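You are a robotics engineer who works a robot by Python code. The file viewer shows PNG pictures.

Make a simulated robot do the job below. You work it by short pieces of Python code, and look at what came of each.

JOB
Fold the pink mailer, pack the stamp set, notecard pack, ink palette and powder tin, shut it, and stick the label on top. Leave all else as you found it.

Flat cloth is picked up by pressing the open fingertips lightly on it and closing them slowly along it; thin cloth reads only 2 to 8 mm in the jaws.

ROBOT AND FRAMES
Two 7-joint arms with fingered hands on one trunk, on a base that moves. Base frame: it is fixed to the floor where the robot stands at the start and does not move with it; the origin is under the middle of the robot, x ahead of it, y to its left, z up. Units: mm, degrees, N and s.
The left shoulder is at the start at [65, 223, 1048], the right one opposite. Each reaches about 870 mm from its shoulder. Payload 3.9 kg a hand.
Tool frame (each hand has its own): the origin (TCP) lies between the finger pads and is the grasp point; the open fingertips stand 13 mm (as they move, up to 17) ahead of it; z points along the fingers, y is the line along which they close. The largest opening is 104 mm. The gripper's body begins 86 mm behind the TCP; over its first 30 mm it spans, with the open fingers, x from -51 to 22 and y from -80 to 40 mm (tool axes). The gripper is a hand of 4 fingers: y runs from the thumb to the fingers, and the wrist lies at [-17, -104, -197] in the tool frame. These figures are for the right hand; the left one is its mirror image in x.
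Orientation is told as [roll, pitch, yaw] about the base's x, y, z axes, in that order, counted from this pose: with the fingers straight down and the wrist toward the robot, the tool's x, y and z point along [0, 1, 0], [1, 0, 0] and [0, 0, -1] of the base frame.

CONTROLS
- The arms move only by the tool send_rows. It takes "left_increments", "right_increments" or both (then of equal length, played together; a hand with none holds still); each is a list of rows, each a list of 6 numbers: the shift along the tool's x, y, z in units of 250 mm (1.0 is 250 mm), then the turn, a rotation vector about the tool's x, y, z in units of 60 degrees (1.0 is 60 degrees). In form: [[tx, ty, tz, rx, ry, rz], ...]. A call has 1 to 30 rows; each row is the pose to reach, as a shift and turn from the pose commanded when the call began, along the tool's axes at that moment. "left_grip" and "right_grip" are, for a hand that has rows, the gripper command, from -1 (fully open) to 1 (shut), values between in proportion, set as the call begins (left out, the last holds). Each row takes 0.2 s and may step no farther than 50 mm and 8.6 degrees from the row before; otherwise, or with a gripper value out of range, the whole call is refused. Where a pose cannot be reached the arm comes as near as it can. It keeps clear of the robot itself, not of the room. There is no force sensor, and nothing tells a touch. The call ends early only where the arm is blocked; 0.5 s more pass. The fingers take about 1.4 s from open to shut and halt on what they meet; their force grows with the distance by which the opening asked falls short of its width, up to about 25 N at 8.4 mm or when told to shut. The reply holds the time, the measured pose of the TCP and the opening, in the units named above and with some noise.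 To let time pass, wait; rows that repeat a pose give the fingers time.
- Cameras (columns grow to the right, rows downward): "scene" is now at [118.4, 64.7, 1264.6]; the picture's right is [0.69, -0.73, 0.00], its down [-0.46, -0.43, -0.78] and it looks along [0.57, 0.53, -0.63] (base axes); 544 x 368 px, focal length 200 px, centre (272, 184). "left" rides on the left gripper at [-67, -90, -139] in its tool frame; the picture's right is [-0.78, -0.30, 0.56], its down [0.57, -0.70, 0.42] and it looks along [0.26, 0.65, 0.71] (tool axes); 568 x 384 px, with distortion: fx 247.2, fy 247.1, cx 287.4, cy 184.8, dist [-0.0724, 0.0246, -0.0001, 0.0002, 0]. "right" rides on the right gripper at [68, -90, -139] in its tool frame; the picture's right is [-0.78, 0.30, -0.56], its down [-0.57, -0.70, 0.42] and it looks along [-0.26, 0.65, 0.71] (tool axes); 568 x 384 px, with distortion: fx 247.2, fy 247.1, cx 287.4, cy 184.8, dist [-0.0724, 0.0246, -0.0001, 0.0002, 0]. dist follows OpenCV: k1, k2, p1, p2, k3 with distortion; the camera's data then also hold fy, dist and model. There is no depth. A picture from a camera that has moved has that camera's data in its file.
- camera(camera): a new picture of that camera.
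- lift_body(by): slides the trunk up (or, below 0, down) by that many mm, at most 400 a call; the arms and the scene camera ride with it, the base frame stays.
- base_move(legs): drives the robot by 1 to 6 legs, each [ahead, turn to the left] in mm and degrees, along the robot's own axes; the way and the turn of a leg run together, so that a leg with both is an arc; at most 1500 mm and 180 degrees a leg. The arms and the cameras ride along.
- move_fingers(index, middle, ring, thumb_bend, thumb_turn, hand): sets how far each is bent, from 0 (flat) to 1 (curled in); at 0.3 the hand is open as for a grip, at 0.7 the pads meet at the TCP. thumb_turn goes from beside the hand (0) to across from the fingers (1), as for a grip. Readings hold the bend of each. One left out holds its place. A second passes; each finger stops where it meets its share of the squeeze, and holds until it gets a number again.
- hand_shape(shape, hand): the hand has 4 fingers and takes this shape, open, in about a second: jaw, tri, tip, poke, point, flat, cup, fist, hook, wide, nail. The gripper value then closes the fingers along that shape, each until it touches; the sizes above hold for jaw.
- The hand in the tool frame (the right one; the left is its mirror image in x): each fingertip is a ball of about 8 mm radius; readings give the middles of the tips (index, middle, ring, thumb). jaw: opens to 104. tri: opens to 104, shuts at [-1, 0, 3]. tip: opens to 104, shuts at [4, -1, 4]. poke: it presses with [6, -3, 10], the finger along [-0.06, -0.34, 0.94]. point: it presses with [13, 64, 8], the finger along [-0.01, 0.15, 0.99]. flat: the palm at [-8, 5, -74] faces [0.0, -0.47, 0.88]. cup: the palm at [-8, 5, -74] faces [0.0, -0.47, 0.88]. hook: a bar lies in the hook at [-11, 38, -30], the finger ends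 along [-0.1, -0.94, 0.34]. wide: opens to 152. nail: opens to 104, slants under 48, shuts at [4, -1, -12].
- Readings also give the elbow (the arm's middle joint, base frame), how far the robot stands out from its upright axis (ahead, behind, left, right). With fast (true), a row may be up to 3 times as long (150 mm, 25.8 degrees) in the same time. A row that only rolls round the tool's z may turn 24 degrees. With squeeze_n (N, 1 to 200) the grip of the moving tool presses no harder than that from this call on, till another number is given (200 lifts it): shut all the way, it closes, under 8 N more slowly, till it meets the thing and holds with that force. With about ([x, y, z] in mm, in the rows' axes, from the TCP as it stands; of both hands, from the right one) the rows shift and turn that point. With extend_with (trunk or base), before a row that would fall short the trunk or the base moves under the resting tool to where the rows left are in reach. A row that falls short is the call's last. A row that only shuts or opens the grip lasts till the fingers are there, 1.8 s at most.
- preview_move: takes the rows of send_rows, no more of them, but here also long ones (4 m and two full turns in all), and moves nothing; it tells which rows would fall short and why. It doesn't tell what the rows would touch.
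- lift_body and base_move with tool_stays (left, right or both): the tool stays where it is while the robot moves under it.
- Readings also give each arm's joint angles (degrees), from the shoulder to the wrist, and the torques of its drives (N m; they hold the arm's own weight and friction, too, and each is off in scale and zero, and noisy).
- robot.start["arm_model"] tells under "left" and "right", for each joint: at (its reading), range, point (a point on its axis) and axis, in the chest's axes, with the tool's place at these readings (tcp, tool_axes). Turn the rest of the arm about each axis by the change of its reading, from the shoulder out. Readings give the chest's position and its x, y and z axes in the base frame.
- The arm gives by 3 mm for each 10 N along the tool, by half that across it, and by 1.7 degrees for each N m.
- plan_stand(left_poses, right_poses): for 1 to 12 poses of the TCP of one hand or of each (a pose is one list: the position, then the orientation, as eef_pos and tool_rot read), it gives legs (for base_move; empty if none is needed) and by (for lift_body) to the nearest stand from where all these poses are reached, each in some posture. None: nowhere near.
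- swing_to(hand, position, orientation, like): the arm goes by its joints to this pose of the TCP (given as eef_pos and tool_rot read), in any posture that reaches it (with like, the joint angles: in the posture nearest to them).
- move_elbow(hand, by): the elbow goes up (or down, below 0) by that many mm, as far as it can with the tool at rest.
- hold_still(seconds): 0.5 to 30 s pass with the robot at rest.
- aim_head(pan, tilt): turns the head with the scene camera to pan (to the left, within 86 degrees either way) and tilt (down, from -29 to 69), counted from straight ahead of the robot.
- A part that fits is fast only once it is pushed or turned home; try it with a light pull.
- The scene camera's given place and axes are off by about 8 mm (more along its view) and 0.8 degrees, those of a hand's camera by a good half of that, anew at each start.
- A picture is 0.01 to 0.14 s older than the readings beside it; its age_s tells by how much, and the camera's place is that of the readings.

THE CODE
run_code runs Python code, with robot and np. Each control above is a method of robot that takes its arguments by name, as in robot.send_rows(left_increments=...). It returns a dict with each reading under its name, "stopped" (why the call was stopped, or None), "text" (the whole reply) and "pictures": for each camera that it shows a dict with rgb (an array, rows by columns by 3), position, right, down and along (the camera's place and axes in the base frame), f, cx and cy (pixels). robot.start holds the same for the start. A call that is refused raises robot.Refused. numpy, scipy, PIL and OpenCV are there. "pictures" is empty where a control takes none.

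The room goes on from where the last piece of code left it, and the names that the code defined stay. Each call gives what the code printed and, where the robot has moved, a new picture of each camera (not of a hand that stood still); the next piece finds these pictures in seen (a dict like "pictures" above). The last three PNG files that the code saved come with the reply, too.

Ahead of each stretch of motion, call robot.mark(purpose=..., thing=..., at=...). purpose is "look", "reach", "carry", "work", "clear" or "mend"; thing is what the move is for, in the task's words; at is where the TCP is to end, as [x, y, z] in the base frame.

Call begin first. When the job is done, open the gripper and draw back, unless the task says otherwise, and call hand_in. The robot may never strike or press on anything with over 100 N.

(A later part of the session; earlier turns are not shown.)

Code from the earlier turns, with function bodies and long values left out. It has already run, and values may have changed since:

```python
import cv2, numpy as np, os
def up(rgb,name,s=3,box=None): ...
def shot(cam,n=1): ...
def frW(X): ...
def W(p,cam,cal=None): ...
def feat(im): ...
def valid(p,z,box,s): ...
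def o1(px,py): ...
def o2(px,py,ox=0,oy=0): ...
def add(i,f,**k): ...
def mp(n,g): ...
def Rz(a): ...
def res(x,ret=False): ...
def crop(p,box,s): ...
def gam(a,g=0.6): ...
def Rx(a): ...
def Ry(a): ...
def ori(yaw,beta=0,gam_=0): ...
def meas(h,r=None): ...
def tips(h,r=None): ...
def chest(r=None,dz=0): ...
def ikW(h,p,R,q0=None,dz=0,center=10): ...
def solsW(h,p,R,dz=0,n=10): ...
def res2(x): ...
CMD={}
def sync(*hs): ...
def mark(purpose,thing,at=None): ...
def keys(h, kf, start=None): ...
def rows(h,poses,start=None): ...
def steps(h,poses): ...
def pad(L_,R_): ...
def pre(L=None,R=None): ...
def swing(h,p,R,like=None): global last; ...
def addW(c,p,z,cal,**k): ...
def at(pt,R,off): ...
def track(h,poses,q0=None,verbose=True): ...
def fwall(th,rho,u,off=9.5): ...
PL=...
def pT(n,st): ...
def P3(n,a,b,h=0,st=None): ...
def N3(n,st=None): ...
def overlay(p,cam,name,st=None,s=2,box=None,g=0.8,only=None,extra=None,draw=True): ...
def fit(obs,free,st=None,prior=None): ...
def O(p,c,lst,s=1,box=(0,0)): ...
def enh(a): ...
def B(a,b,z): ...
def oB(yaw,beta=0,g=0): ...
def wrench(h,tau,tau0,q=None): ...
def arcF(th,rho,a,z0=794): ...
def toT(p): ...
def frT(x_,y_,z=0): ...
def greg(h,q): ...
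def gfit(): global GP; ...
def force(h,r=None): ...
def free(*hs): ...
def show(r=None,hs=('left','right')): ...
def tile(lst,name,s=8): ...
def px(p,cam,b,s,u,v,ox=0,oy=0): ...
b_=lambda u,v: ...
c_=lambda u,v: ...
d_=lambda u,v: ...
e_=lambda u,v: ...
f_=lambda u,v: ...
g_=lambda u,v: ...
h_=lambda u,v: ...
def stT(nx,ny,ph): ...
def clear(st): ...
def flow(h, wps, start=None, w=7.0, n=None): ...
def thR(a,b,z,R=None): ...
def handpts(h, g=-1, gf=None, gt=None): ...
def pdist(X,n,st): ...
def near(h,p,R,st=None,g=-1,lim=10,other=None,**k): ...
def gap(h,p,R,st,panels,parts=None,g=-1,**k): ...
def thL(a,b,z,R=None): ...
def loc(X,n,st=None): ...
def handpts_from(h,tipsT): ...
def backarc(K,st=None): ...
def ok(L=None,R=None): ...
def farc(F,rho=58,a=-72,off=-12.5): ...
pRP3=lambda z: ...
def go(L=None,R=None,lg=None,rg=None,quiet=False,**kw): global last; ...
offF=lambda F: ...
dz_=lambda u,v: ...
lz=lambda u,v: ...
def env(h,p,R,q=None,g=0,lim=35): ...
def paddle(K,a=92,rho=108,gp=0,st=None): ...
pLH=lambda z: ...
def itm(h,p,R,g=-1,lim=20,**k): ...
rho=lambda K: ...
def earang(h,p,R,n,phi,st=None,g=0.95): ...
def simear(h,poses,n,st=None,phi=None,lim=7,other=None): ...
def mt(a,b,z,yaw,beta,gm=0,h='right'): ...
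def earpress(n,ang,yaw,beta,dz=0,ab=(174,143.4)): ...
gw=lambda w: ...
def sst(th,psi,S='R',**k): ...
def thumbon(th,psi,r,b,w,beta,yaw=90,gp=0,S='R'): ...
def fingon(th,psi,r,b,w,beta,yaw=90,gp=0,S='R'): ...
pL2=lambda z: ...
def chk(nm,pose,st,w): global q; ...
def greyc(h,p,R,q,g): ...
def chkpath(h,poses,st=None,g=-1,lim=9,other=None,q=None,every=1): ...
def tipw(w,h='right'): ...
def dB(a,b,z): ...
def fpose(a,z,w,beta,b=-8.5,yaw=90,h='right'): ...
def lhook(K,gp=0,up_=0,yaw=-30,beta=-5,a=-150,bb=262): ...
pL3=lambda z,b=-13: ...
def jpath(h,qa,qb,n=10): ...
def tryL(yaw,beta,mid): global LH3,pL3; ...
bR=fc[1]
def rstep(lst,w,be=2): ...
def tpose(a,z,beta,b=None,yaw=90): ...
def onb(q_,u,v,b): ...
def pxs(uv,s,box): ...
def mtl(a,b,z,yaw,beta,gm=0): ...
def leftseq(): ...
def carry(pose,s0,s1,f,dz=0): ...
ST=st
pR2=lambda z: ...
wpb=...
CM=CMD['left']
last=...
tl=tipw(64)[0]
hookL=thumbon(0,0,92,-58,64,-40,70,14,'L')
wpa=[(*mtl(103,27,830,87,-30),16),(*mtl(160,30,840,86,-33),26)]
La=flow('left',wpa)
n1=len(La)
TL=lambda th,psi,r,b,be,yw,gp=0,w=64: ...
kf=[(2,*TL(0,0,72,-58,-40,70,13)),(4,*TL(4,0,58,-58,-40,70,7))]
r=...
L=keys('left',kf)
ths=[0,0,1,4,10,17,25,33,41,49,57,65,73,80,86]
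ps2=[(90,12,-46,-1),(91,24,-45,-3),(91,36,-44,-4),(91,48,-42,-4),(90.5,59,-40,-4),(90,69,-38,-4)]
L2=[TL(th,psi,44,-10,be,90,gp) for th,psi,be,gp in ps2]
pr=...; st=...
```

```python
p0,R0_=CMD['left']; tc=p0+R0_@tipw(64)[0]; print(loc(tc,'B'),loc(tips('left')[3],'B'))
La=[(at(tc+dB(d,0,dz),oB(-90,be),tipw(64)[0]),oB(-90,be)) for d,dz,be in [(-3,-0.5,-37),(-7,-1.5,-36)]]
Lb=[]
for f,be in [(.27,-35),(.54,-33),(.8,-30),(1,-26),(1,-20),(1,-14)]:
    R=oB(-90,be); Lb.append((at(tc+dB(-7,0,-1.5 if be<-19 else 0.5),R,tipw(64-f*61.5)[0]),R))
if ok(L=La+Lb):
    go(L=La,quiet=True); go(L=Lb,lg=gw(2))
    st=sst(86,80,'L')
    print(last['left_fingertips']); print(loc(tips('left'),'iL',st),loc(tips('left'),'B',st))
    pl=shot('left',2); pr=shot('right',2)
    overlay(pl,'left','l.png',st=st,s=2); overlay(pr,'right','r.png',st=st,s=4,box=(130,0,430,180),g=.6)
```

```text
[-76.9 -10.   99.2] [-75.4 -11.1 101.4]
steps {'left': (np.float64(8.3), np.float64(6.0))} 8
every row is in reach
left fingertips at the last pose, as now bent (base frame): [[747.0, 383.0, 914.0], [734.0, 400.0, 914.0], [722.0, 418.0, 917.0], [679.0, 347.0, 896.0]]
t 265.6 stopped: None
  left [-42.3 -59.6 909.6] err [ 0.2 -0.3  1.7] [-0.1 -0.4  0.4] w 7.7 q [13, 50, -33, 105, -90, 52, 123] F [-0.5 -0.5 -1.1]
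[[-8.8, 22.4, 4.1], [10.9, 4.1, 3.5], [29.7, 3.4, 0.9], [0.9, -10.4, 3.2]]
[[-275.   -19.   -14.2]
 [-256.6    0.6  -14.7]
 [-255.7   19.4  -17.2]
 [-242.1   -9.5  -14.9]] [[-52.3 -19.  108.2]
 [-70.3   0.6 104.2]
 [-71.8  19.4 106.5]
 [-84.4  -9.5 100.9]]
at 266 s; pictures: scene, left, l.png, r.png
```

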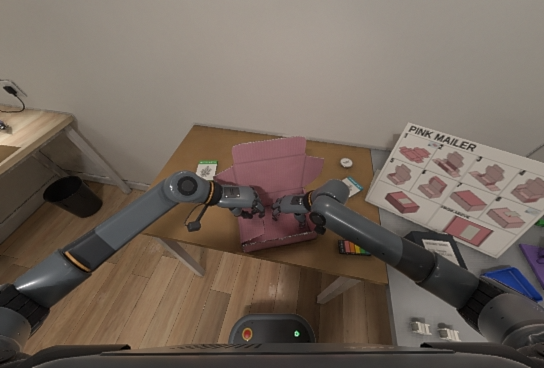

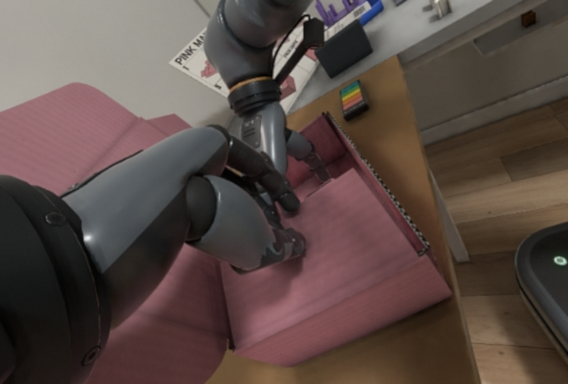

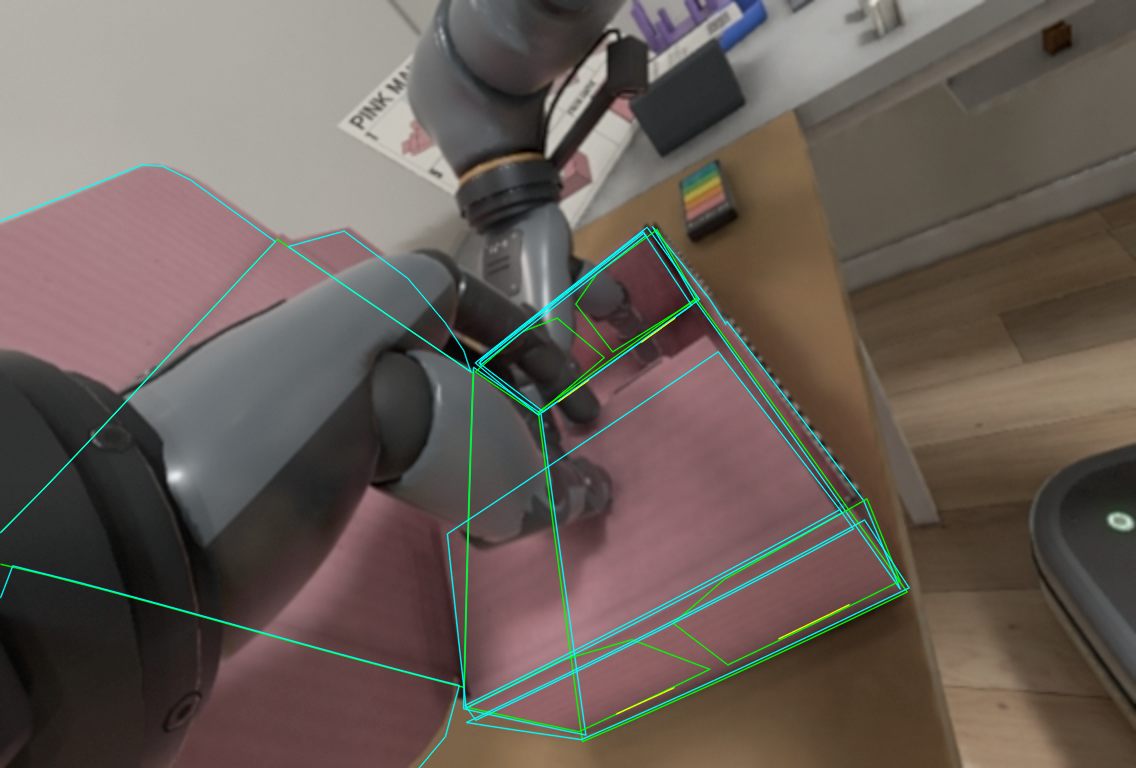

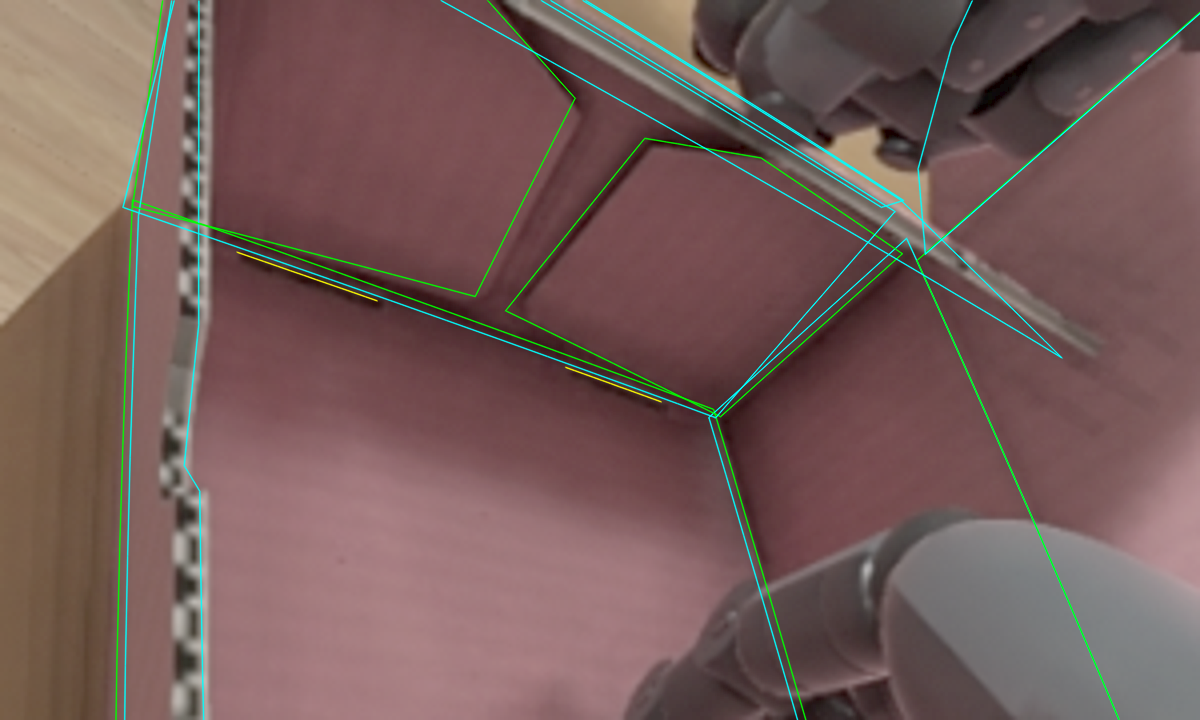

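```python
import time
ps=shot('scene',4); pl=shot('left',3); pr=shot('right',3)
st_=sst(90,69,'L')
overlay(ps,'scene','a.png',st_,s=4,box=(130,90,420,300),draw=False)
overlay(pl,'left','b.png',st_,s=2,draw=False)
overlay(pr,'right','c.png',st_,s=2,draw=False)
show()
print(loc(tips('left'),'B'))
print(np.round(last['left_fingertips'],1))
print({k:v for k,v in last.items() if 'bend' in k or 'finger' in k})
for k,v in PL.items(): print(k,v)
print(bR)
```

```text
t 265.6 stopped: None
  left [-42.3 -59.6 909.6] err [ 0.2 -0.3  1.7] [-0.1 -0.4  0.4] w 7.7 q [13, 50, -33, 105, -90, 52, 123] F [-0.5 -0.5 -1.1]
  right [ 75.4 -32.4 814.3] err [-1.3 -0.2  8.3] [0.7 0.3 0.1] w 71.2 q [16, 41, -47, 112, 48, -54, -16] F [ -0.6   0.3 -17.6]
[[-52.3 -19.  108.2]
 [-70.3   0.6 104.2]
 [-71.8  19.4 106.5]
 [-84.4  -9.5 100.9]]
[[ -8.8  22.4   4.1]
 [ 10.9   4.1   3.5]
 [ 29.7   3.4   0.9]
 [  0.9 -10.4   3.2]]
{'left_bend': [0.58, 0.71, 0.71, 0.69, 1.0], 'left_fingertips': [[-8.8, 22.4, 4.1], [10.9, 4.1, 3.5], [29.7, 3.4, 0.9], [0.9, -10.4, 3.2]], 'right_bend': [0.43, 0.42, 0.42, 0.43, 0.99], 'right_fingertips': [[11.2, 42.1, 3.7], [-11.3, 44.1, 3.5], [-33.1, 43.3, 1.2], [-0.5, -45.8, 2.7]]}
B [(-120, -79), (120, -79), (120, 79), (-120, 79)]
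F [(-117.5, -79), (117.5, -79), (117.5, -151.3), (11, -151.3), (0, -141.7), (-11, -151.3), (-117.5, -151.3)]
K [(-117.5, 79), (117.5, 79), (117.5, 151.5), (-117.5, 151.5)]
D [(-109.5, 151.5), (109.5, 151.5), (109.5, 306), (-109.5, 306)]
T [(-105.5, 306), (105.5, 306), (105.5, 357), (100, 369), (89, 373.5), (-89, 373.5), (-100, 369), (-105.5, 357)]
eFL [(-117.5, -82), (-193, -82), (-193, -135), (-168, -146), (-117.5, -148.5)]
eKL [(-117.5, 82), (-193, 82), (-193, 135), (-168, 146), (-117.5, 148.5)]
dL [(-109.5, 154), (-130, 162), (-150, 182), (-174, 221), (-174, 278), (-109.5, 299)]
oL [(-120, -80.5), (-194, -80.5), (-194, 80.5), (-120, 80.5)]
sL [(-194, -76.5), (-201, -76.5), (-201, 76.5), (-194, 76.5)]
iL [(-201, -76.5), (-272.5, -73.3), (-272.5, 73.3), (-201, 76.5)]
eFR [(117.5, -82), (193, -82), (193, -135), (168, -146), (117.5, -148.5)]
eKR [(117.5, 82), (193, 82), (193, 135), (168, 146), (117.5, 148.5)]
dR [(109.5, 154), (130, 162), (150, 182), (174, 221), (174, 278), (109.5, 299)]
oR [(120, -80.5), (194, -80.5), (194, 80.5), (120, 80.5)]
sR [(194, -76.5), (201, -76.5), (201, 76.5), (194, 76.5)]
iR [(201, -76.5), (272.5, -73.3), (272.5, 73.3), (201, 76.5)]
-16.3
at 266 s; pictures: a.png, b.png, c.png
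```

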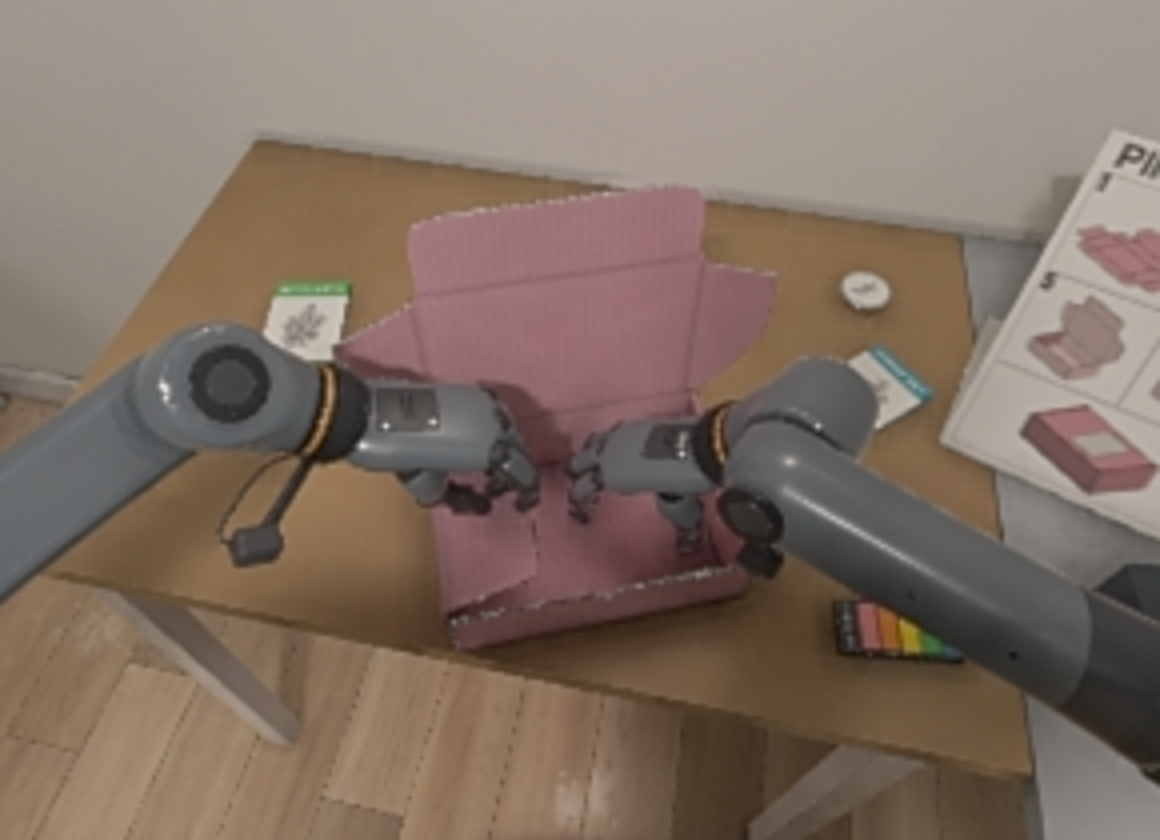

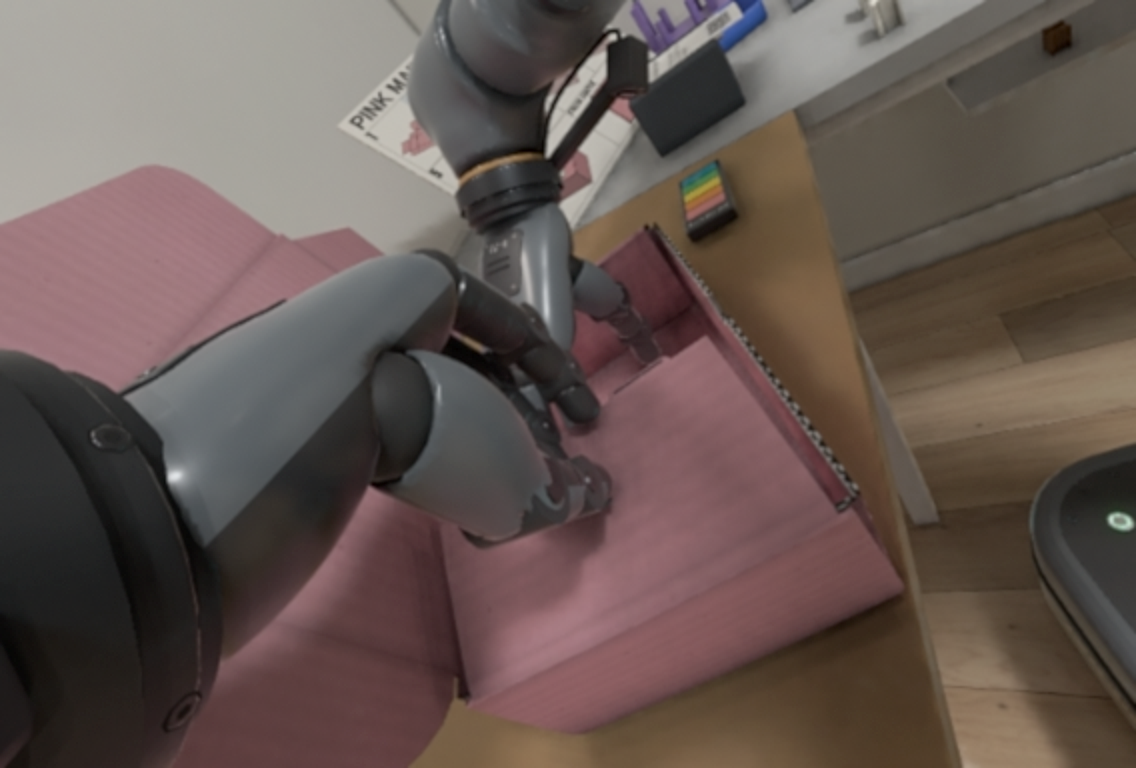

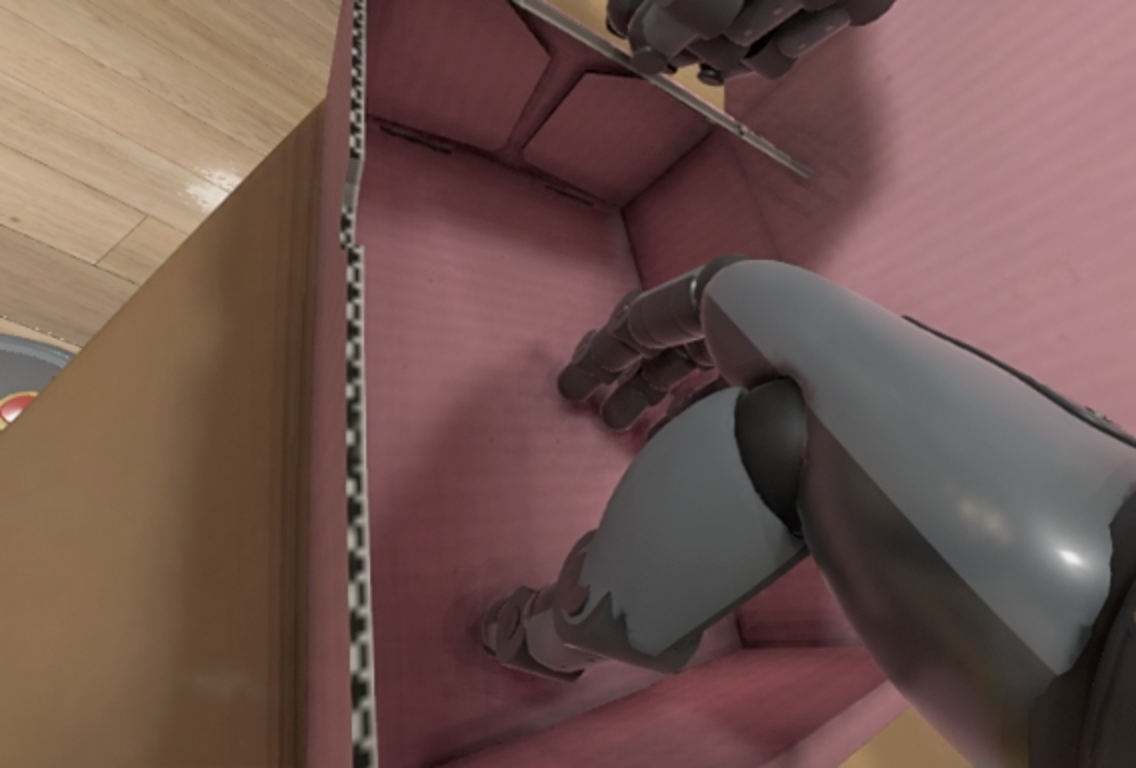

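```python
p0,R0_=CMD['left']; print(loc(p0,'B'), loc(p0+R0_@tipw(2,'left')[1],'B'))
bL=-10.0
def fpl(a,z,w,be,b=None): return fpose(-a,z,w,be,b=bL if b is None else b,yaw=-90,h='left')
for psi in (70,80,90,100,110,125,140,158): print(psi,loc(P3('iL',-(201+46),0,-10,sst(90,psi,'L')),'B'))
L=[fpl(72,101,22,-10),fpl(74,99,38,-6),fpl(76,97,50,-2),fpl(77,94,50,1),fpl(78,89,50,2),fpl(79,83,50,2),fpl(79,78,50,2)]
print([loc(p,'B').tolist() for p,R in L])
chkpath('left',L,st=[sst(90,x,'L') for x in (70,72,75,80,85,92,98)],g=[gw(w) for w in (22,38,50,50,50,50,50)],lim=8,other=(*meas('right'),-0.4))
print(ok(L=L))
```

```text
[-75.2 -10.  104.9] [-66.   -8.2 103.2]
70 [-75.7  -0.  102. ]
80 [-71.7  -0.   94.2]
90 [-69.1  -0.   85.9]
100 [-67.9   0.   77.4]
110 [-68.1  -0.   68.8]
125 [-71.2  -0.   56.3]
140 [-77.3  -0.   45.1]
158 [-88.   -0.   34.4]
[[-90.9, -11.3, 101.6], [-100.8, -11.0, 100.1], [-108.6, -10.7, 99.8], [-109.4, -10.7, 98.5], [-110.3, -10.7, 94.0], [-111.3, -10.7, 88.0], [-111.3, -10.7, 83.0]]
0 [-91 -11 102] [14, 53, -34, 106, -92, 54, 125] idx/iL-:-3 mid/iL-:-3 rng/iL-:-0 th/iL-:5   
1 [-101  -11  100] [16, 54, -35, 107, -94, 56, 129] idx/iL-:-3 mid/iL-:-3 rng/iL-:0   
2 [-109  -11  100] [19, 56, -36, 107, -97, 58, 133] idx/iL-:-1 mid/iL-:-1 rng/iL-:1   
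3 [-109  -11   98] [21, 55, -37, 107, -99, 60, 136] idx/iL-:-0 mid/iL-:-0 rng/iL-:3   
4 [-110  -11   94] [22, 55, -38, 107, -100, 60, 137] idx/iL-:-1 mid/iL-:-1 rng/iL-:2   
5 [-111  -11   88] [21, 55, -39, 107, -100, 60, 136] idx/iL-:-2 mid/iL-:-2 rng/iL-:1   
6 [-111  -11   83] [21, 55, -39, 106, -101, 59, 135] idx/iL-:-3 mid/iL-:-3 rng/iL-:-0   
steps {'left': (np.float64(16.1), np.float64(4.0))} 7
every row is in reach
left fingertips at the last pose, as now bent (base frame): [[704.0, 353.0, 881.0], [677.0, 358.0, 882.0], [666.0, 374.0, 886.0], [673.0, 342.0, 883.0]]
True
at 266 s; pictures: scene
```

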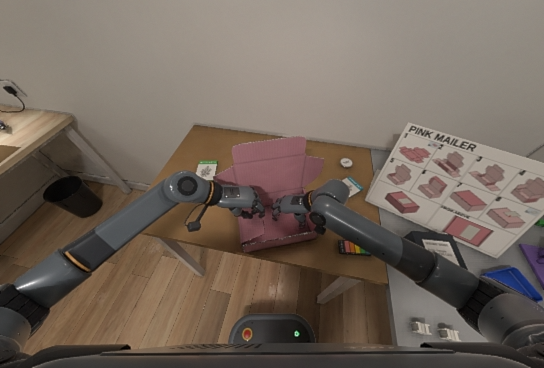

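```python
mark('work','fold the left inner wall of the mailer down',L[-1][0])
go(L=L,lg=gw(50)); print(loc(tips('left'),'B').tolist(),force('right'))
st=sst(90,97,'L')
pl=shot('left',2); pr=shot('right',2)
overlay(pl,'left','l.png',st=st,s=2); overlay(pr,'right','r.png',st=st,s=4,box=(130,0,430,180),g=.6)
```

```text
t 267.6 stopped: None
  left [-73.6 -67.2 890.2] err [ 4.3 -0.6  4.2] [ 0.5 -1.   0.2] w 52.3 q [20, 54, -38, 107, -101, 59, 135] F [ -8.1  -0.4 -10.4]
[[-73.7, -21.4, 82.8], [-72.0, -1.1, 84.2], [-75.1, 20.0, 86.0], [-141.3, -12.5, 84.4]] [  0.5  -0.7 -16.6]
at 268 s; pictures: scene, left, l.png, r.png
```

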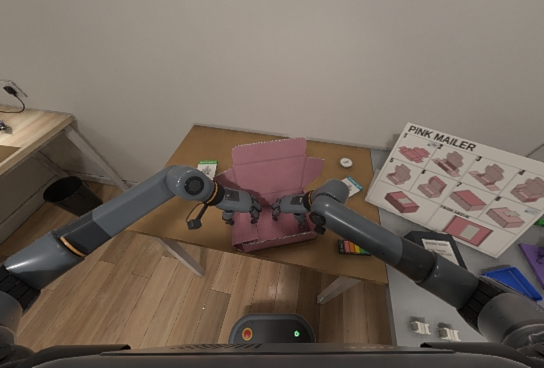

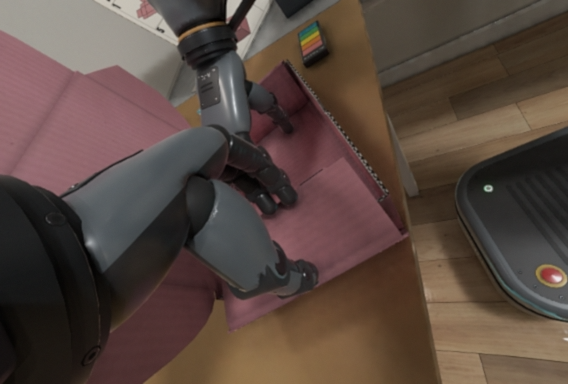

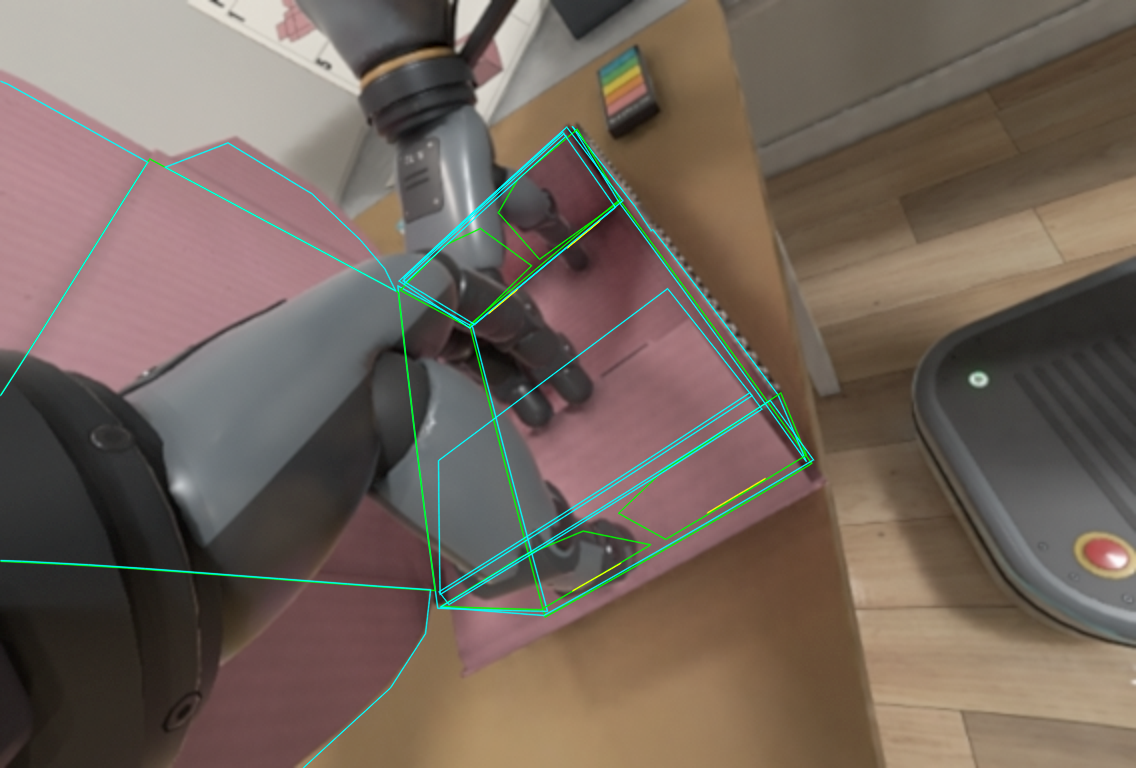

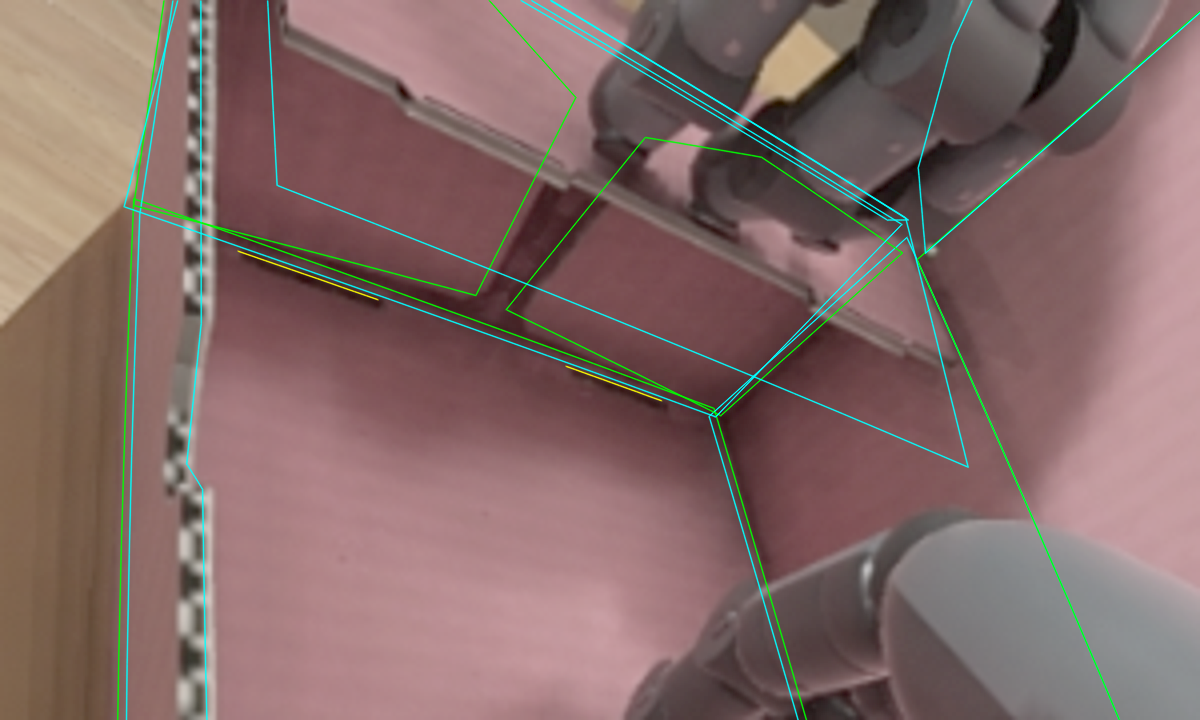

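```python
ob=O(pl,'left',[('oL',(-194,-80.5),(820,483)),('oL',(-194,80.5),(464,675)),('iL',(-272.5,-73.3),(686,322))],2,(0,0))+O(pr,'right',[('iL',(-272.5,-73.3),(283,36)),('iL',(-272.5,73.3),(955,362))],4,(130,0))
s1=fit(ob,['oL','sL','iL'],sst(78,100,'L'))
print(s1)
overlay(pl,'left','l.png',st=s1,s=3,box=(180,100,450,370)); overlay(pr,'right','r.png',st=s1,s=4,box=(130,0,430,180),g=.6)
print(loc(tips('left'),'iL',s1),loc(tips('left'),'oL',s1))
```

```text
{'oL': (67.7, 0.5), 'sL': (108.7, 548057.4), 'iL': (-1.2, 601700.5)} res [1.3, -5.0, -2.5, 0.6, 1.4, -0.9, -0.3, -0.8, -2.1, 0.1]
{'u': np.float64(29.582646168101874), 'v': np.float64(-35.65744755085624), 'z': 803, 'yaw': 10.6, 'rx': 0, 'ry': 0, 'F': np.float64(85.13382372343324), 'K': np.float64(84.95679112804758), 'D': 0, 'T': np.float64(2.1156110079516903), 'eFL': 88, 'eKL': 89, 'dL': 9, 'oL': np.float64(67.74363391005055), 'sL': np.float64(108.70043438629938), 'iL': np.float64(-1.2028176302654106), 'eFR': 90, 'eKR': 90, 'dR': np.float64(0.9287021345599021), 'oR': 90, 'sR': 90, 'iR': 90}
[[-269.4  -21.4  -11.3]
 [-271.2   -1.1  -12.5]
 [-268.3   20.   -14.5]
 [-202.2  -12.5  -18.5]] [[-180.5  -21.4   73.3]
 [-181.1   -1.1   75.4]
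 [-183.9   20.    73.2]
 [-207.6  -12.5   11.4]]
at 268 s; pictures: l.png, r.png
```

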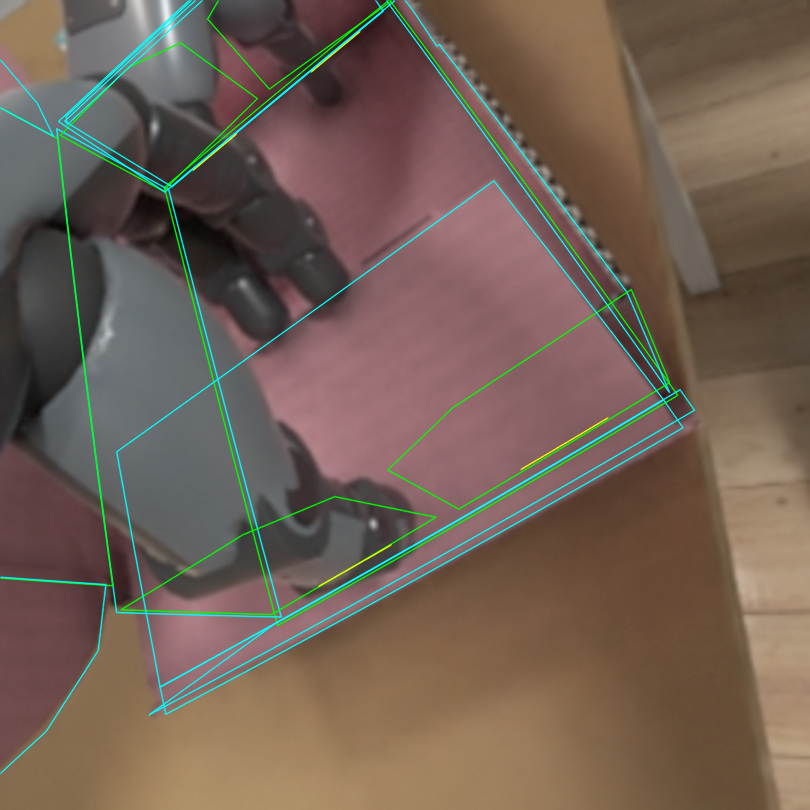

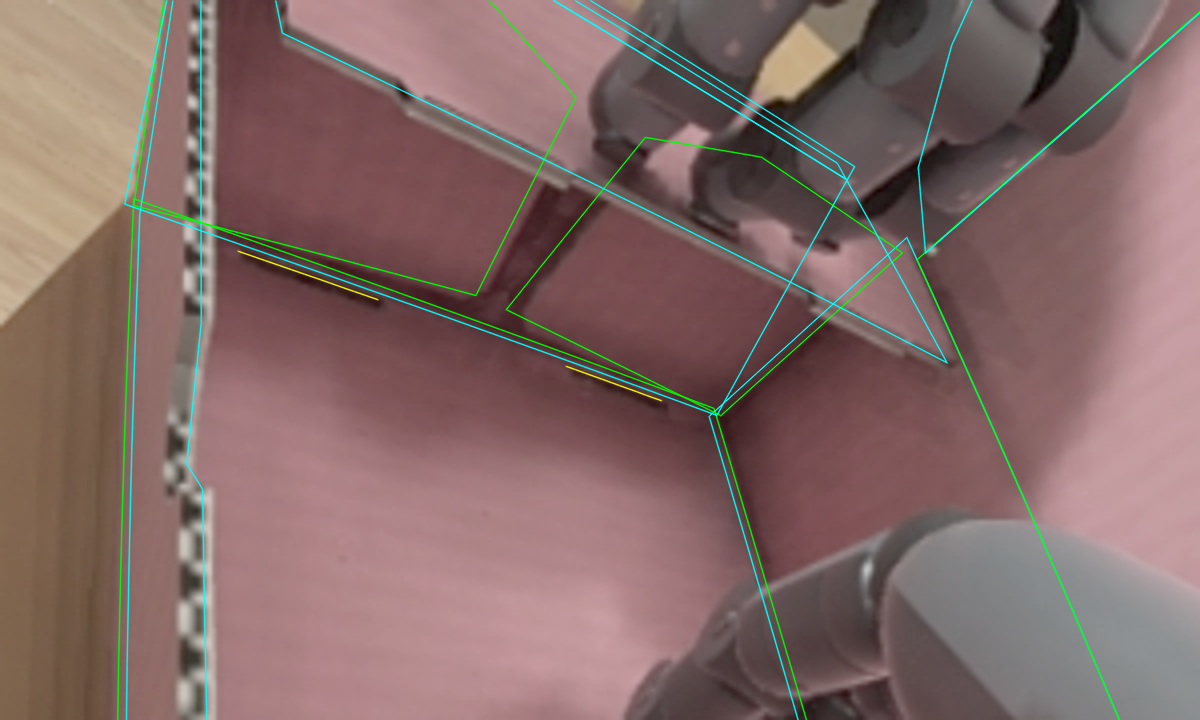

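```python
fc=CMD['left'][0]+CMD['left'][1]@tipw(50,'left')[1]; print(loc(fc,'B'))
L=[fpl(78,82,50,-4),fpl(77,85,50,-11),fpl(76.5,86,50,-18)]
print(ok(L=L))
mark('mend','stand the left outer wall of the mailer upright',L[-1][0])
last=robot.move_fingers(thumb_bend=0.3,hand='left'); print(last['left_bend'],loc(tips('left'),'B').tolist())
go(L=L); print(loc(tips('left'),'B').tolist())
pl=shot('left',2); pr=shot('right',2)
overlay(pl,'left','l.png',st=s1,s=3,box=(180,100,450,370)); overlay(pr,'right','r.png',st=s1,s=4,box=(130,0,430,180),g=.6)
```

```text
[-79. -10.  78.]
steps {'left': (np.float64(3.1), np.float64(7.0))} 3
every row is in reach
left fingertips at the last pose, as now bent (base frame): [[712.0, 358.0, 888.0], [703.0, 377.0, 890.0], [689.0, 393.0, 892.0], [657.0, 330.0, 869.0]]
True
[0.52, 0.5, 0.5, 0.36, 1.0] [[-77.5, -19.7, 83.2], [-74.5, 1.2, 82.3], [-76.2, 21.6, 86.6], [-167.7, -7.0, 87.2]]
t 269.8 stopped: None
  left [-74.3 -67.1 883. ] err [ 0.9 -1.   0.3] [ 0.  -0.1  0.3] w 77.1 q [5, 50, -29, 102, -82, 51, 108] F [-0.6  0.4 -0.5]
[[-77.2, -21.1, 85.7], [-78.0, -0.3, 84.8], [-77.1, 20.2, 89.2], [-164.7, -8.2, 60.0]]
at 270 s; pictures: scene, left, l.png, r.png
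```

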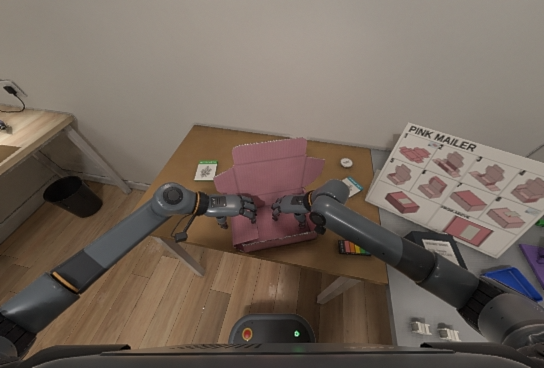

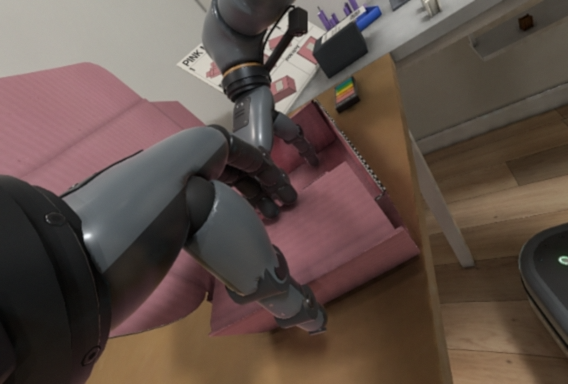

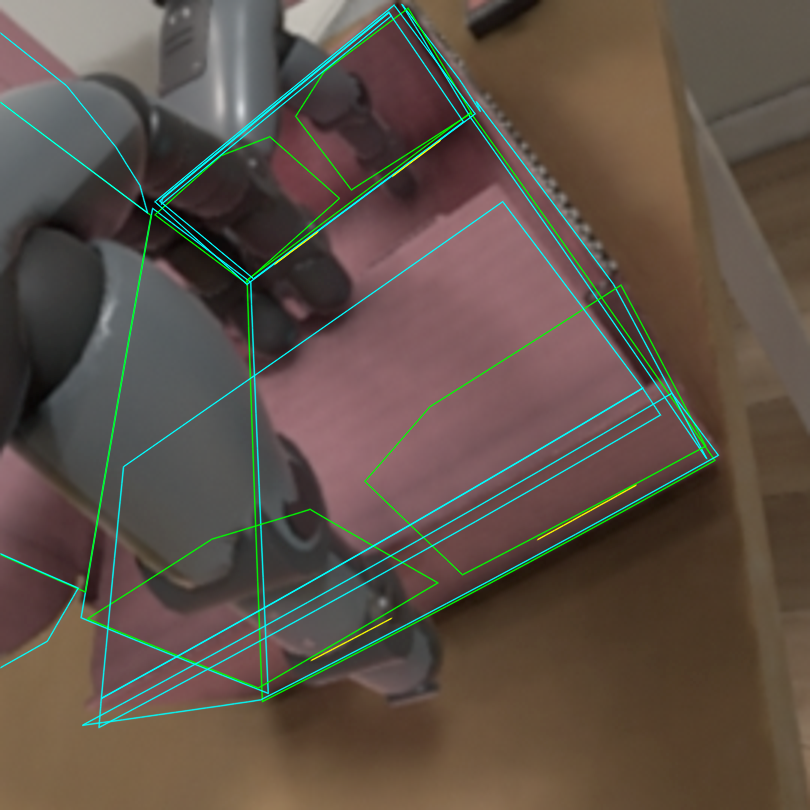

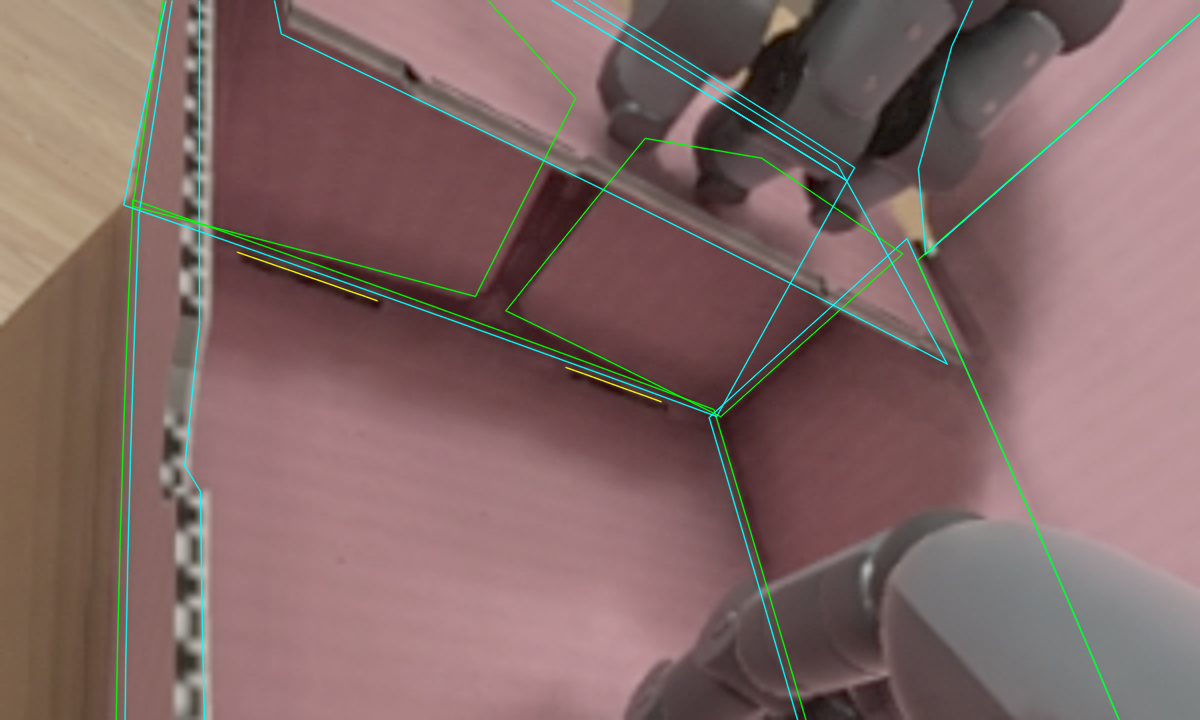

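```python
L=[fpl(76.5,86,47,-19),fpl(76,87,42,-20),fpl(76,87,40,-20),fpl(75,85,40,-19),fpl(74,80,40,-15),fpl(73.5,74,40,-11)]
print([loc(p+R@tipw(40,'left')[0],'B').tolist() for p,R in L])
mark('work','fold the left inner wall of the mailer down',L[-1][0])
go(L=L,lg=gw(40)); print(loc(tips('left'),'B').tolist(),force('right'))
st=sst(90,103,'L')
pl=shot('left',2); pr=shot('right',2)
overlay(pl,'left','l.png',st=st,s=3,box=(180,100,450,370)); overlay(pr,'right','r.png',st=st,s=4,box=(130,0,430,180),g=.6)
```

```text
[[-133.0, -10.8, 67.4], [-129.8, -10.9, 68.3], [-128.9, -10.9, 68.6], [-128.2, -10.9, 67.6], [-128.3, -10.9, 66.3], [-128.6, -10.9, 64.1]]
t 271.4 stopped: None
  left [-68.1 -65.9 879.3] err [-0.1 -0.9  3.7] [-0.1 -0.5  0.4] w 20.4 q [11, 52, -33, 103, -90, 52, 119] F [ 2.3  1.3 -6.8]
[[-90.8, -19.1, 75.2], [-93.6, -0.4, 77.3], [-95.0, 18.2, 76.8], [-128.0, -12.0, 68.2]] [ -0.5  -1.6 -16. ]
at 271 s; pictures: scene, left, l.png, r.png
```

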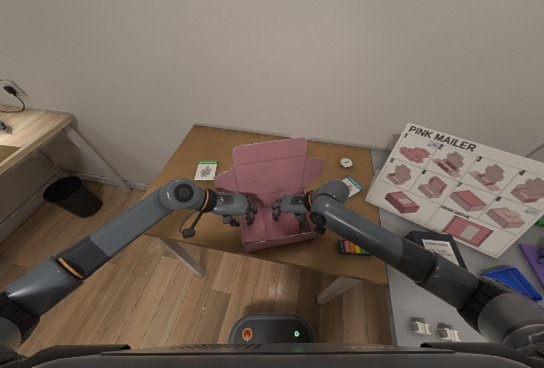

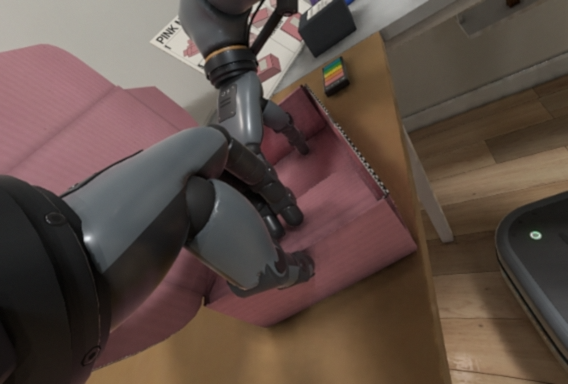

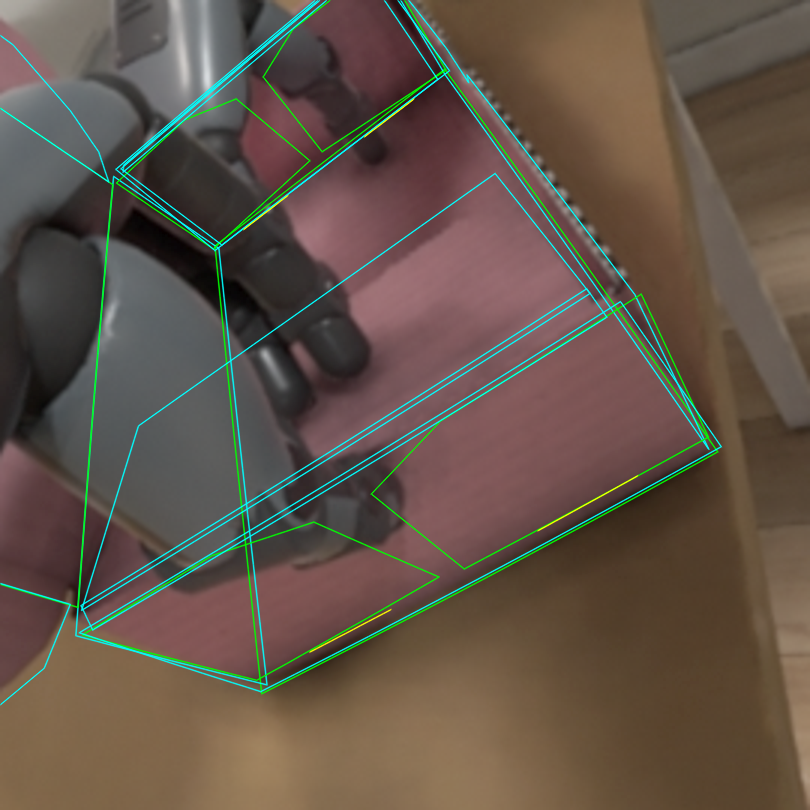

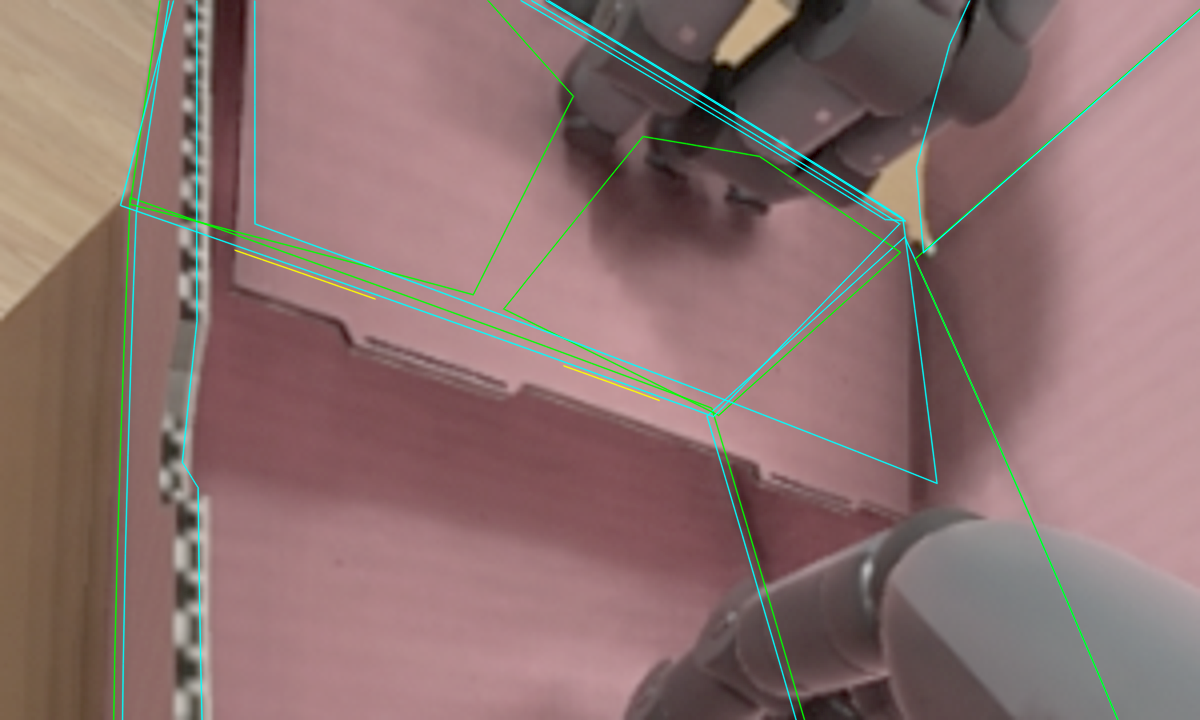

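```python
print(last['left_bend'],last['left_fingertips'])
r=robot.camera(camera='right'); print(r['t'],r['left_bend'],r['left_fingertips'],r['left_gripper_width'],force('left',r))
ob=O(pr,'right',[('iL',(-272.5,-73.3),(233,288)),('iL',(-272.5,73.3),(910,520))],4,(130,0))
s1=fit(ob,['iL'],sst(90,115,'L'))
print(s1['sL']+s1['iL'],loc(tips('left',r),'iL',s1))
print(last['text'][:1500])
```

```text
[0.7, 0.71, 0.7, 0.6, 1.0] [[-7.4, 10.3, 3.2], [11.3, 8.1, 0.6], [29.9, 6.7, 0.7], [0.0, -27.6, 2.7]]
Traceback (most recent call last):
  File "code158", line 2, in <module>
    r=robot.camera(camera='right'); print(r['t'],r['left_bend'],r['left_fingertips'],r['left_gripper_width'],force('left',r))
                                          ~^^^^^
KeyError: 't'
at 271 s; pictures: none, as the robot has not moved
```

```python
ob=O(pr,'right',[('iL',(-272.5,-73.3),(233,288)),('iL',(-272.5,73.3),(910,520))],4,(130,0))
s1=fit(ob,['iL'],sst(90,115,'L'))
print(s1['sL']+s1['iL'],loc(tips('left'),'iL',s1))
print(last['text'][:2500])
print(loc(CMD['left'][0],'B'))
p2=shot('left',2); up(p2['rgb'],'a.png',3,(180,100,450,370))
```

```text
{'iL': (54.2, 1.6)} res [-0.5, -4.7, -3.5, -4.8]
111.65092575712237 [[-223.1  -19.1   -9.2]
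 [-219.7   -0.4  -10. ]
 [-218.5   18.2   -9.1]
 [-191.   -12.    11.2]]
t: 271.4
left_eef_pos: [687.4, 351.8, 879.3]
left_tool_rot: [-0.2, -11.5, 35.5]
left_gripper_width: 20.4
left_shape: jaw
left_bend: [0.7, 0.71, 0.7, 0.6, 1.0]
left_fingertips: [[-7.4, 10.3, 3.2], [11.3, 8.1, 0.6], [29.9, 6.7, 0.7], [0.0, -27.6, 2.7]]
left_joint angles: [10.6, 51.8, -33.4, 103.3, -89.7, 51.5, 119.0]
left_joint torques: [5.6, 5.47, 5.73, 2.81, 0.61, -0.52, 0.05]
left_elbow: [473.2, -41.3, 1076.1]
right_eef_pos: [804.2, 442.1, 814.2]
right_tool_rot: [-0.6, -0.5, -179.6]
right_gripper_width: 71.0
right_shape: jaw
right_bend: [0.43, 0.43, 0.42, 0.42, 0.99]
right_fingertips: [[11.2, 42.1, 3.7], [-10.6, 44.2, 3.4], [-33.1, 43.3, 1.2], [0.4, -46.6, 3.0]]
right_joint angles: [15.9, 41.0, -47.1, 112.4, 48.1, -53.7, -15.9]
right_joint torques: [4.71, 3.99, 1.5, 2.74, -0.07, -0.6, -0.14]
right_elbow: [1228.5, 308.0, 1041.3]
left joints allow a turn about the tool's z of: [360.0, -60.0]
trunk travel left (down, up): [-710.0, 230.0]
robot x, y, heading: [936.4, -2.6, 113.5]
stands out: [527.0, 242.0, 518.0, 467.0]
chest position: [933.0, -4.5, 1256.9]
chest axes: [[-0.3966, 0.918, 0.0019], [-0.918, -0.3966, -0.0005], [0.0003, -0.0019, 1.0]]
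head pan, tilt: [0.1, 52.1]
[-101.2  -10.9   72.6]
at 271 s; pictures: a.png
```

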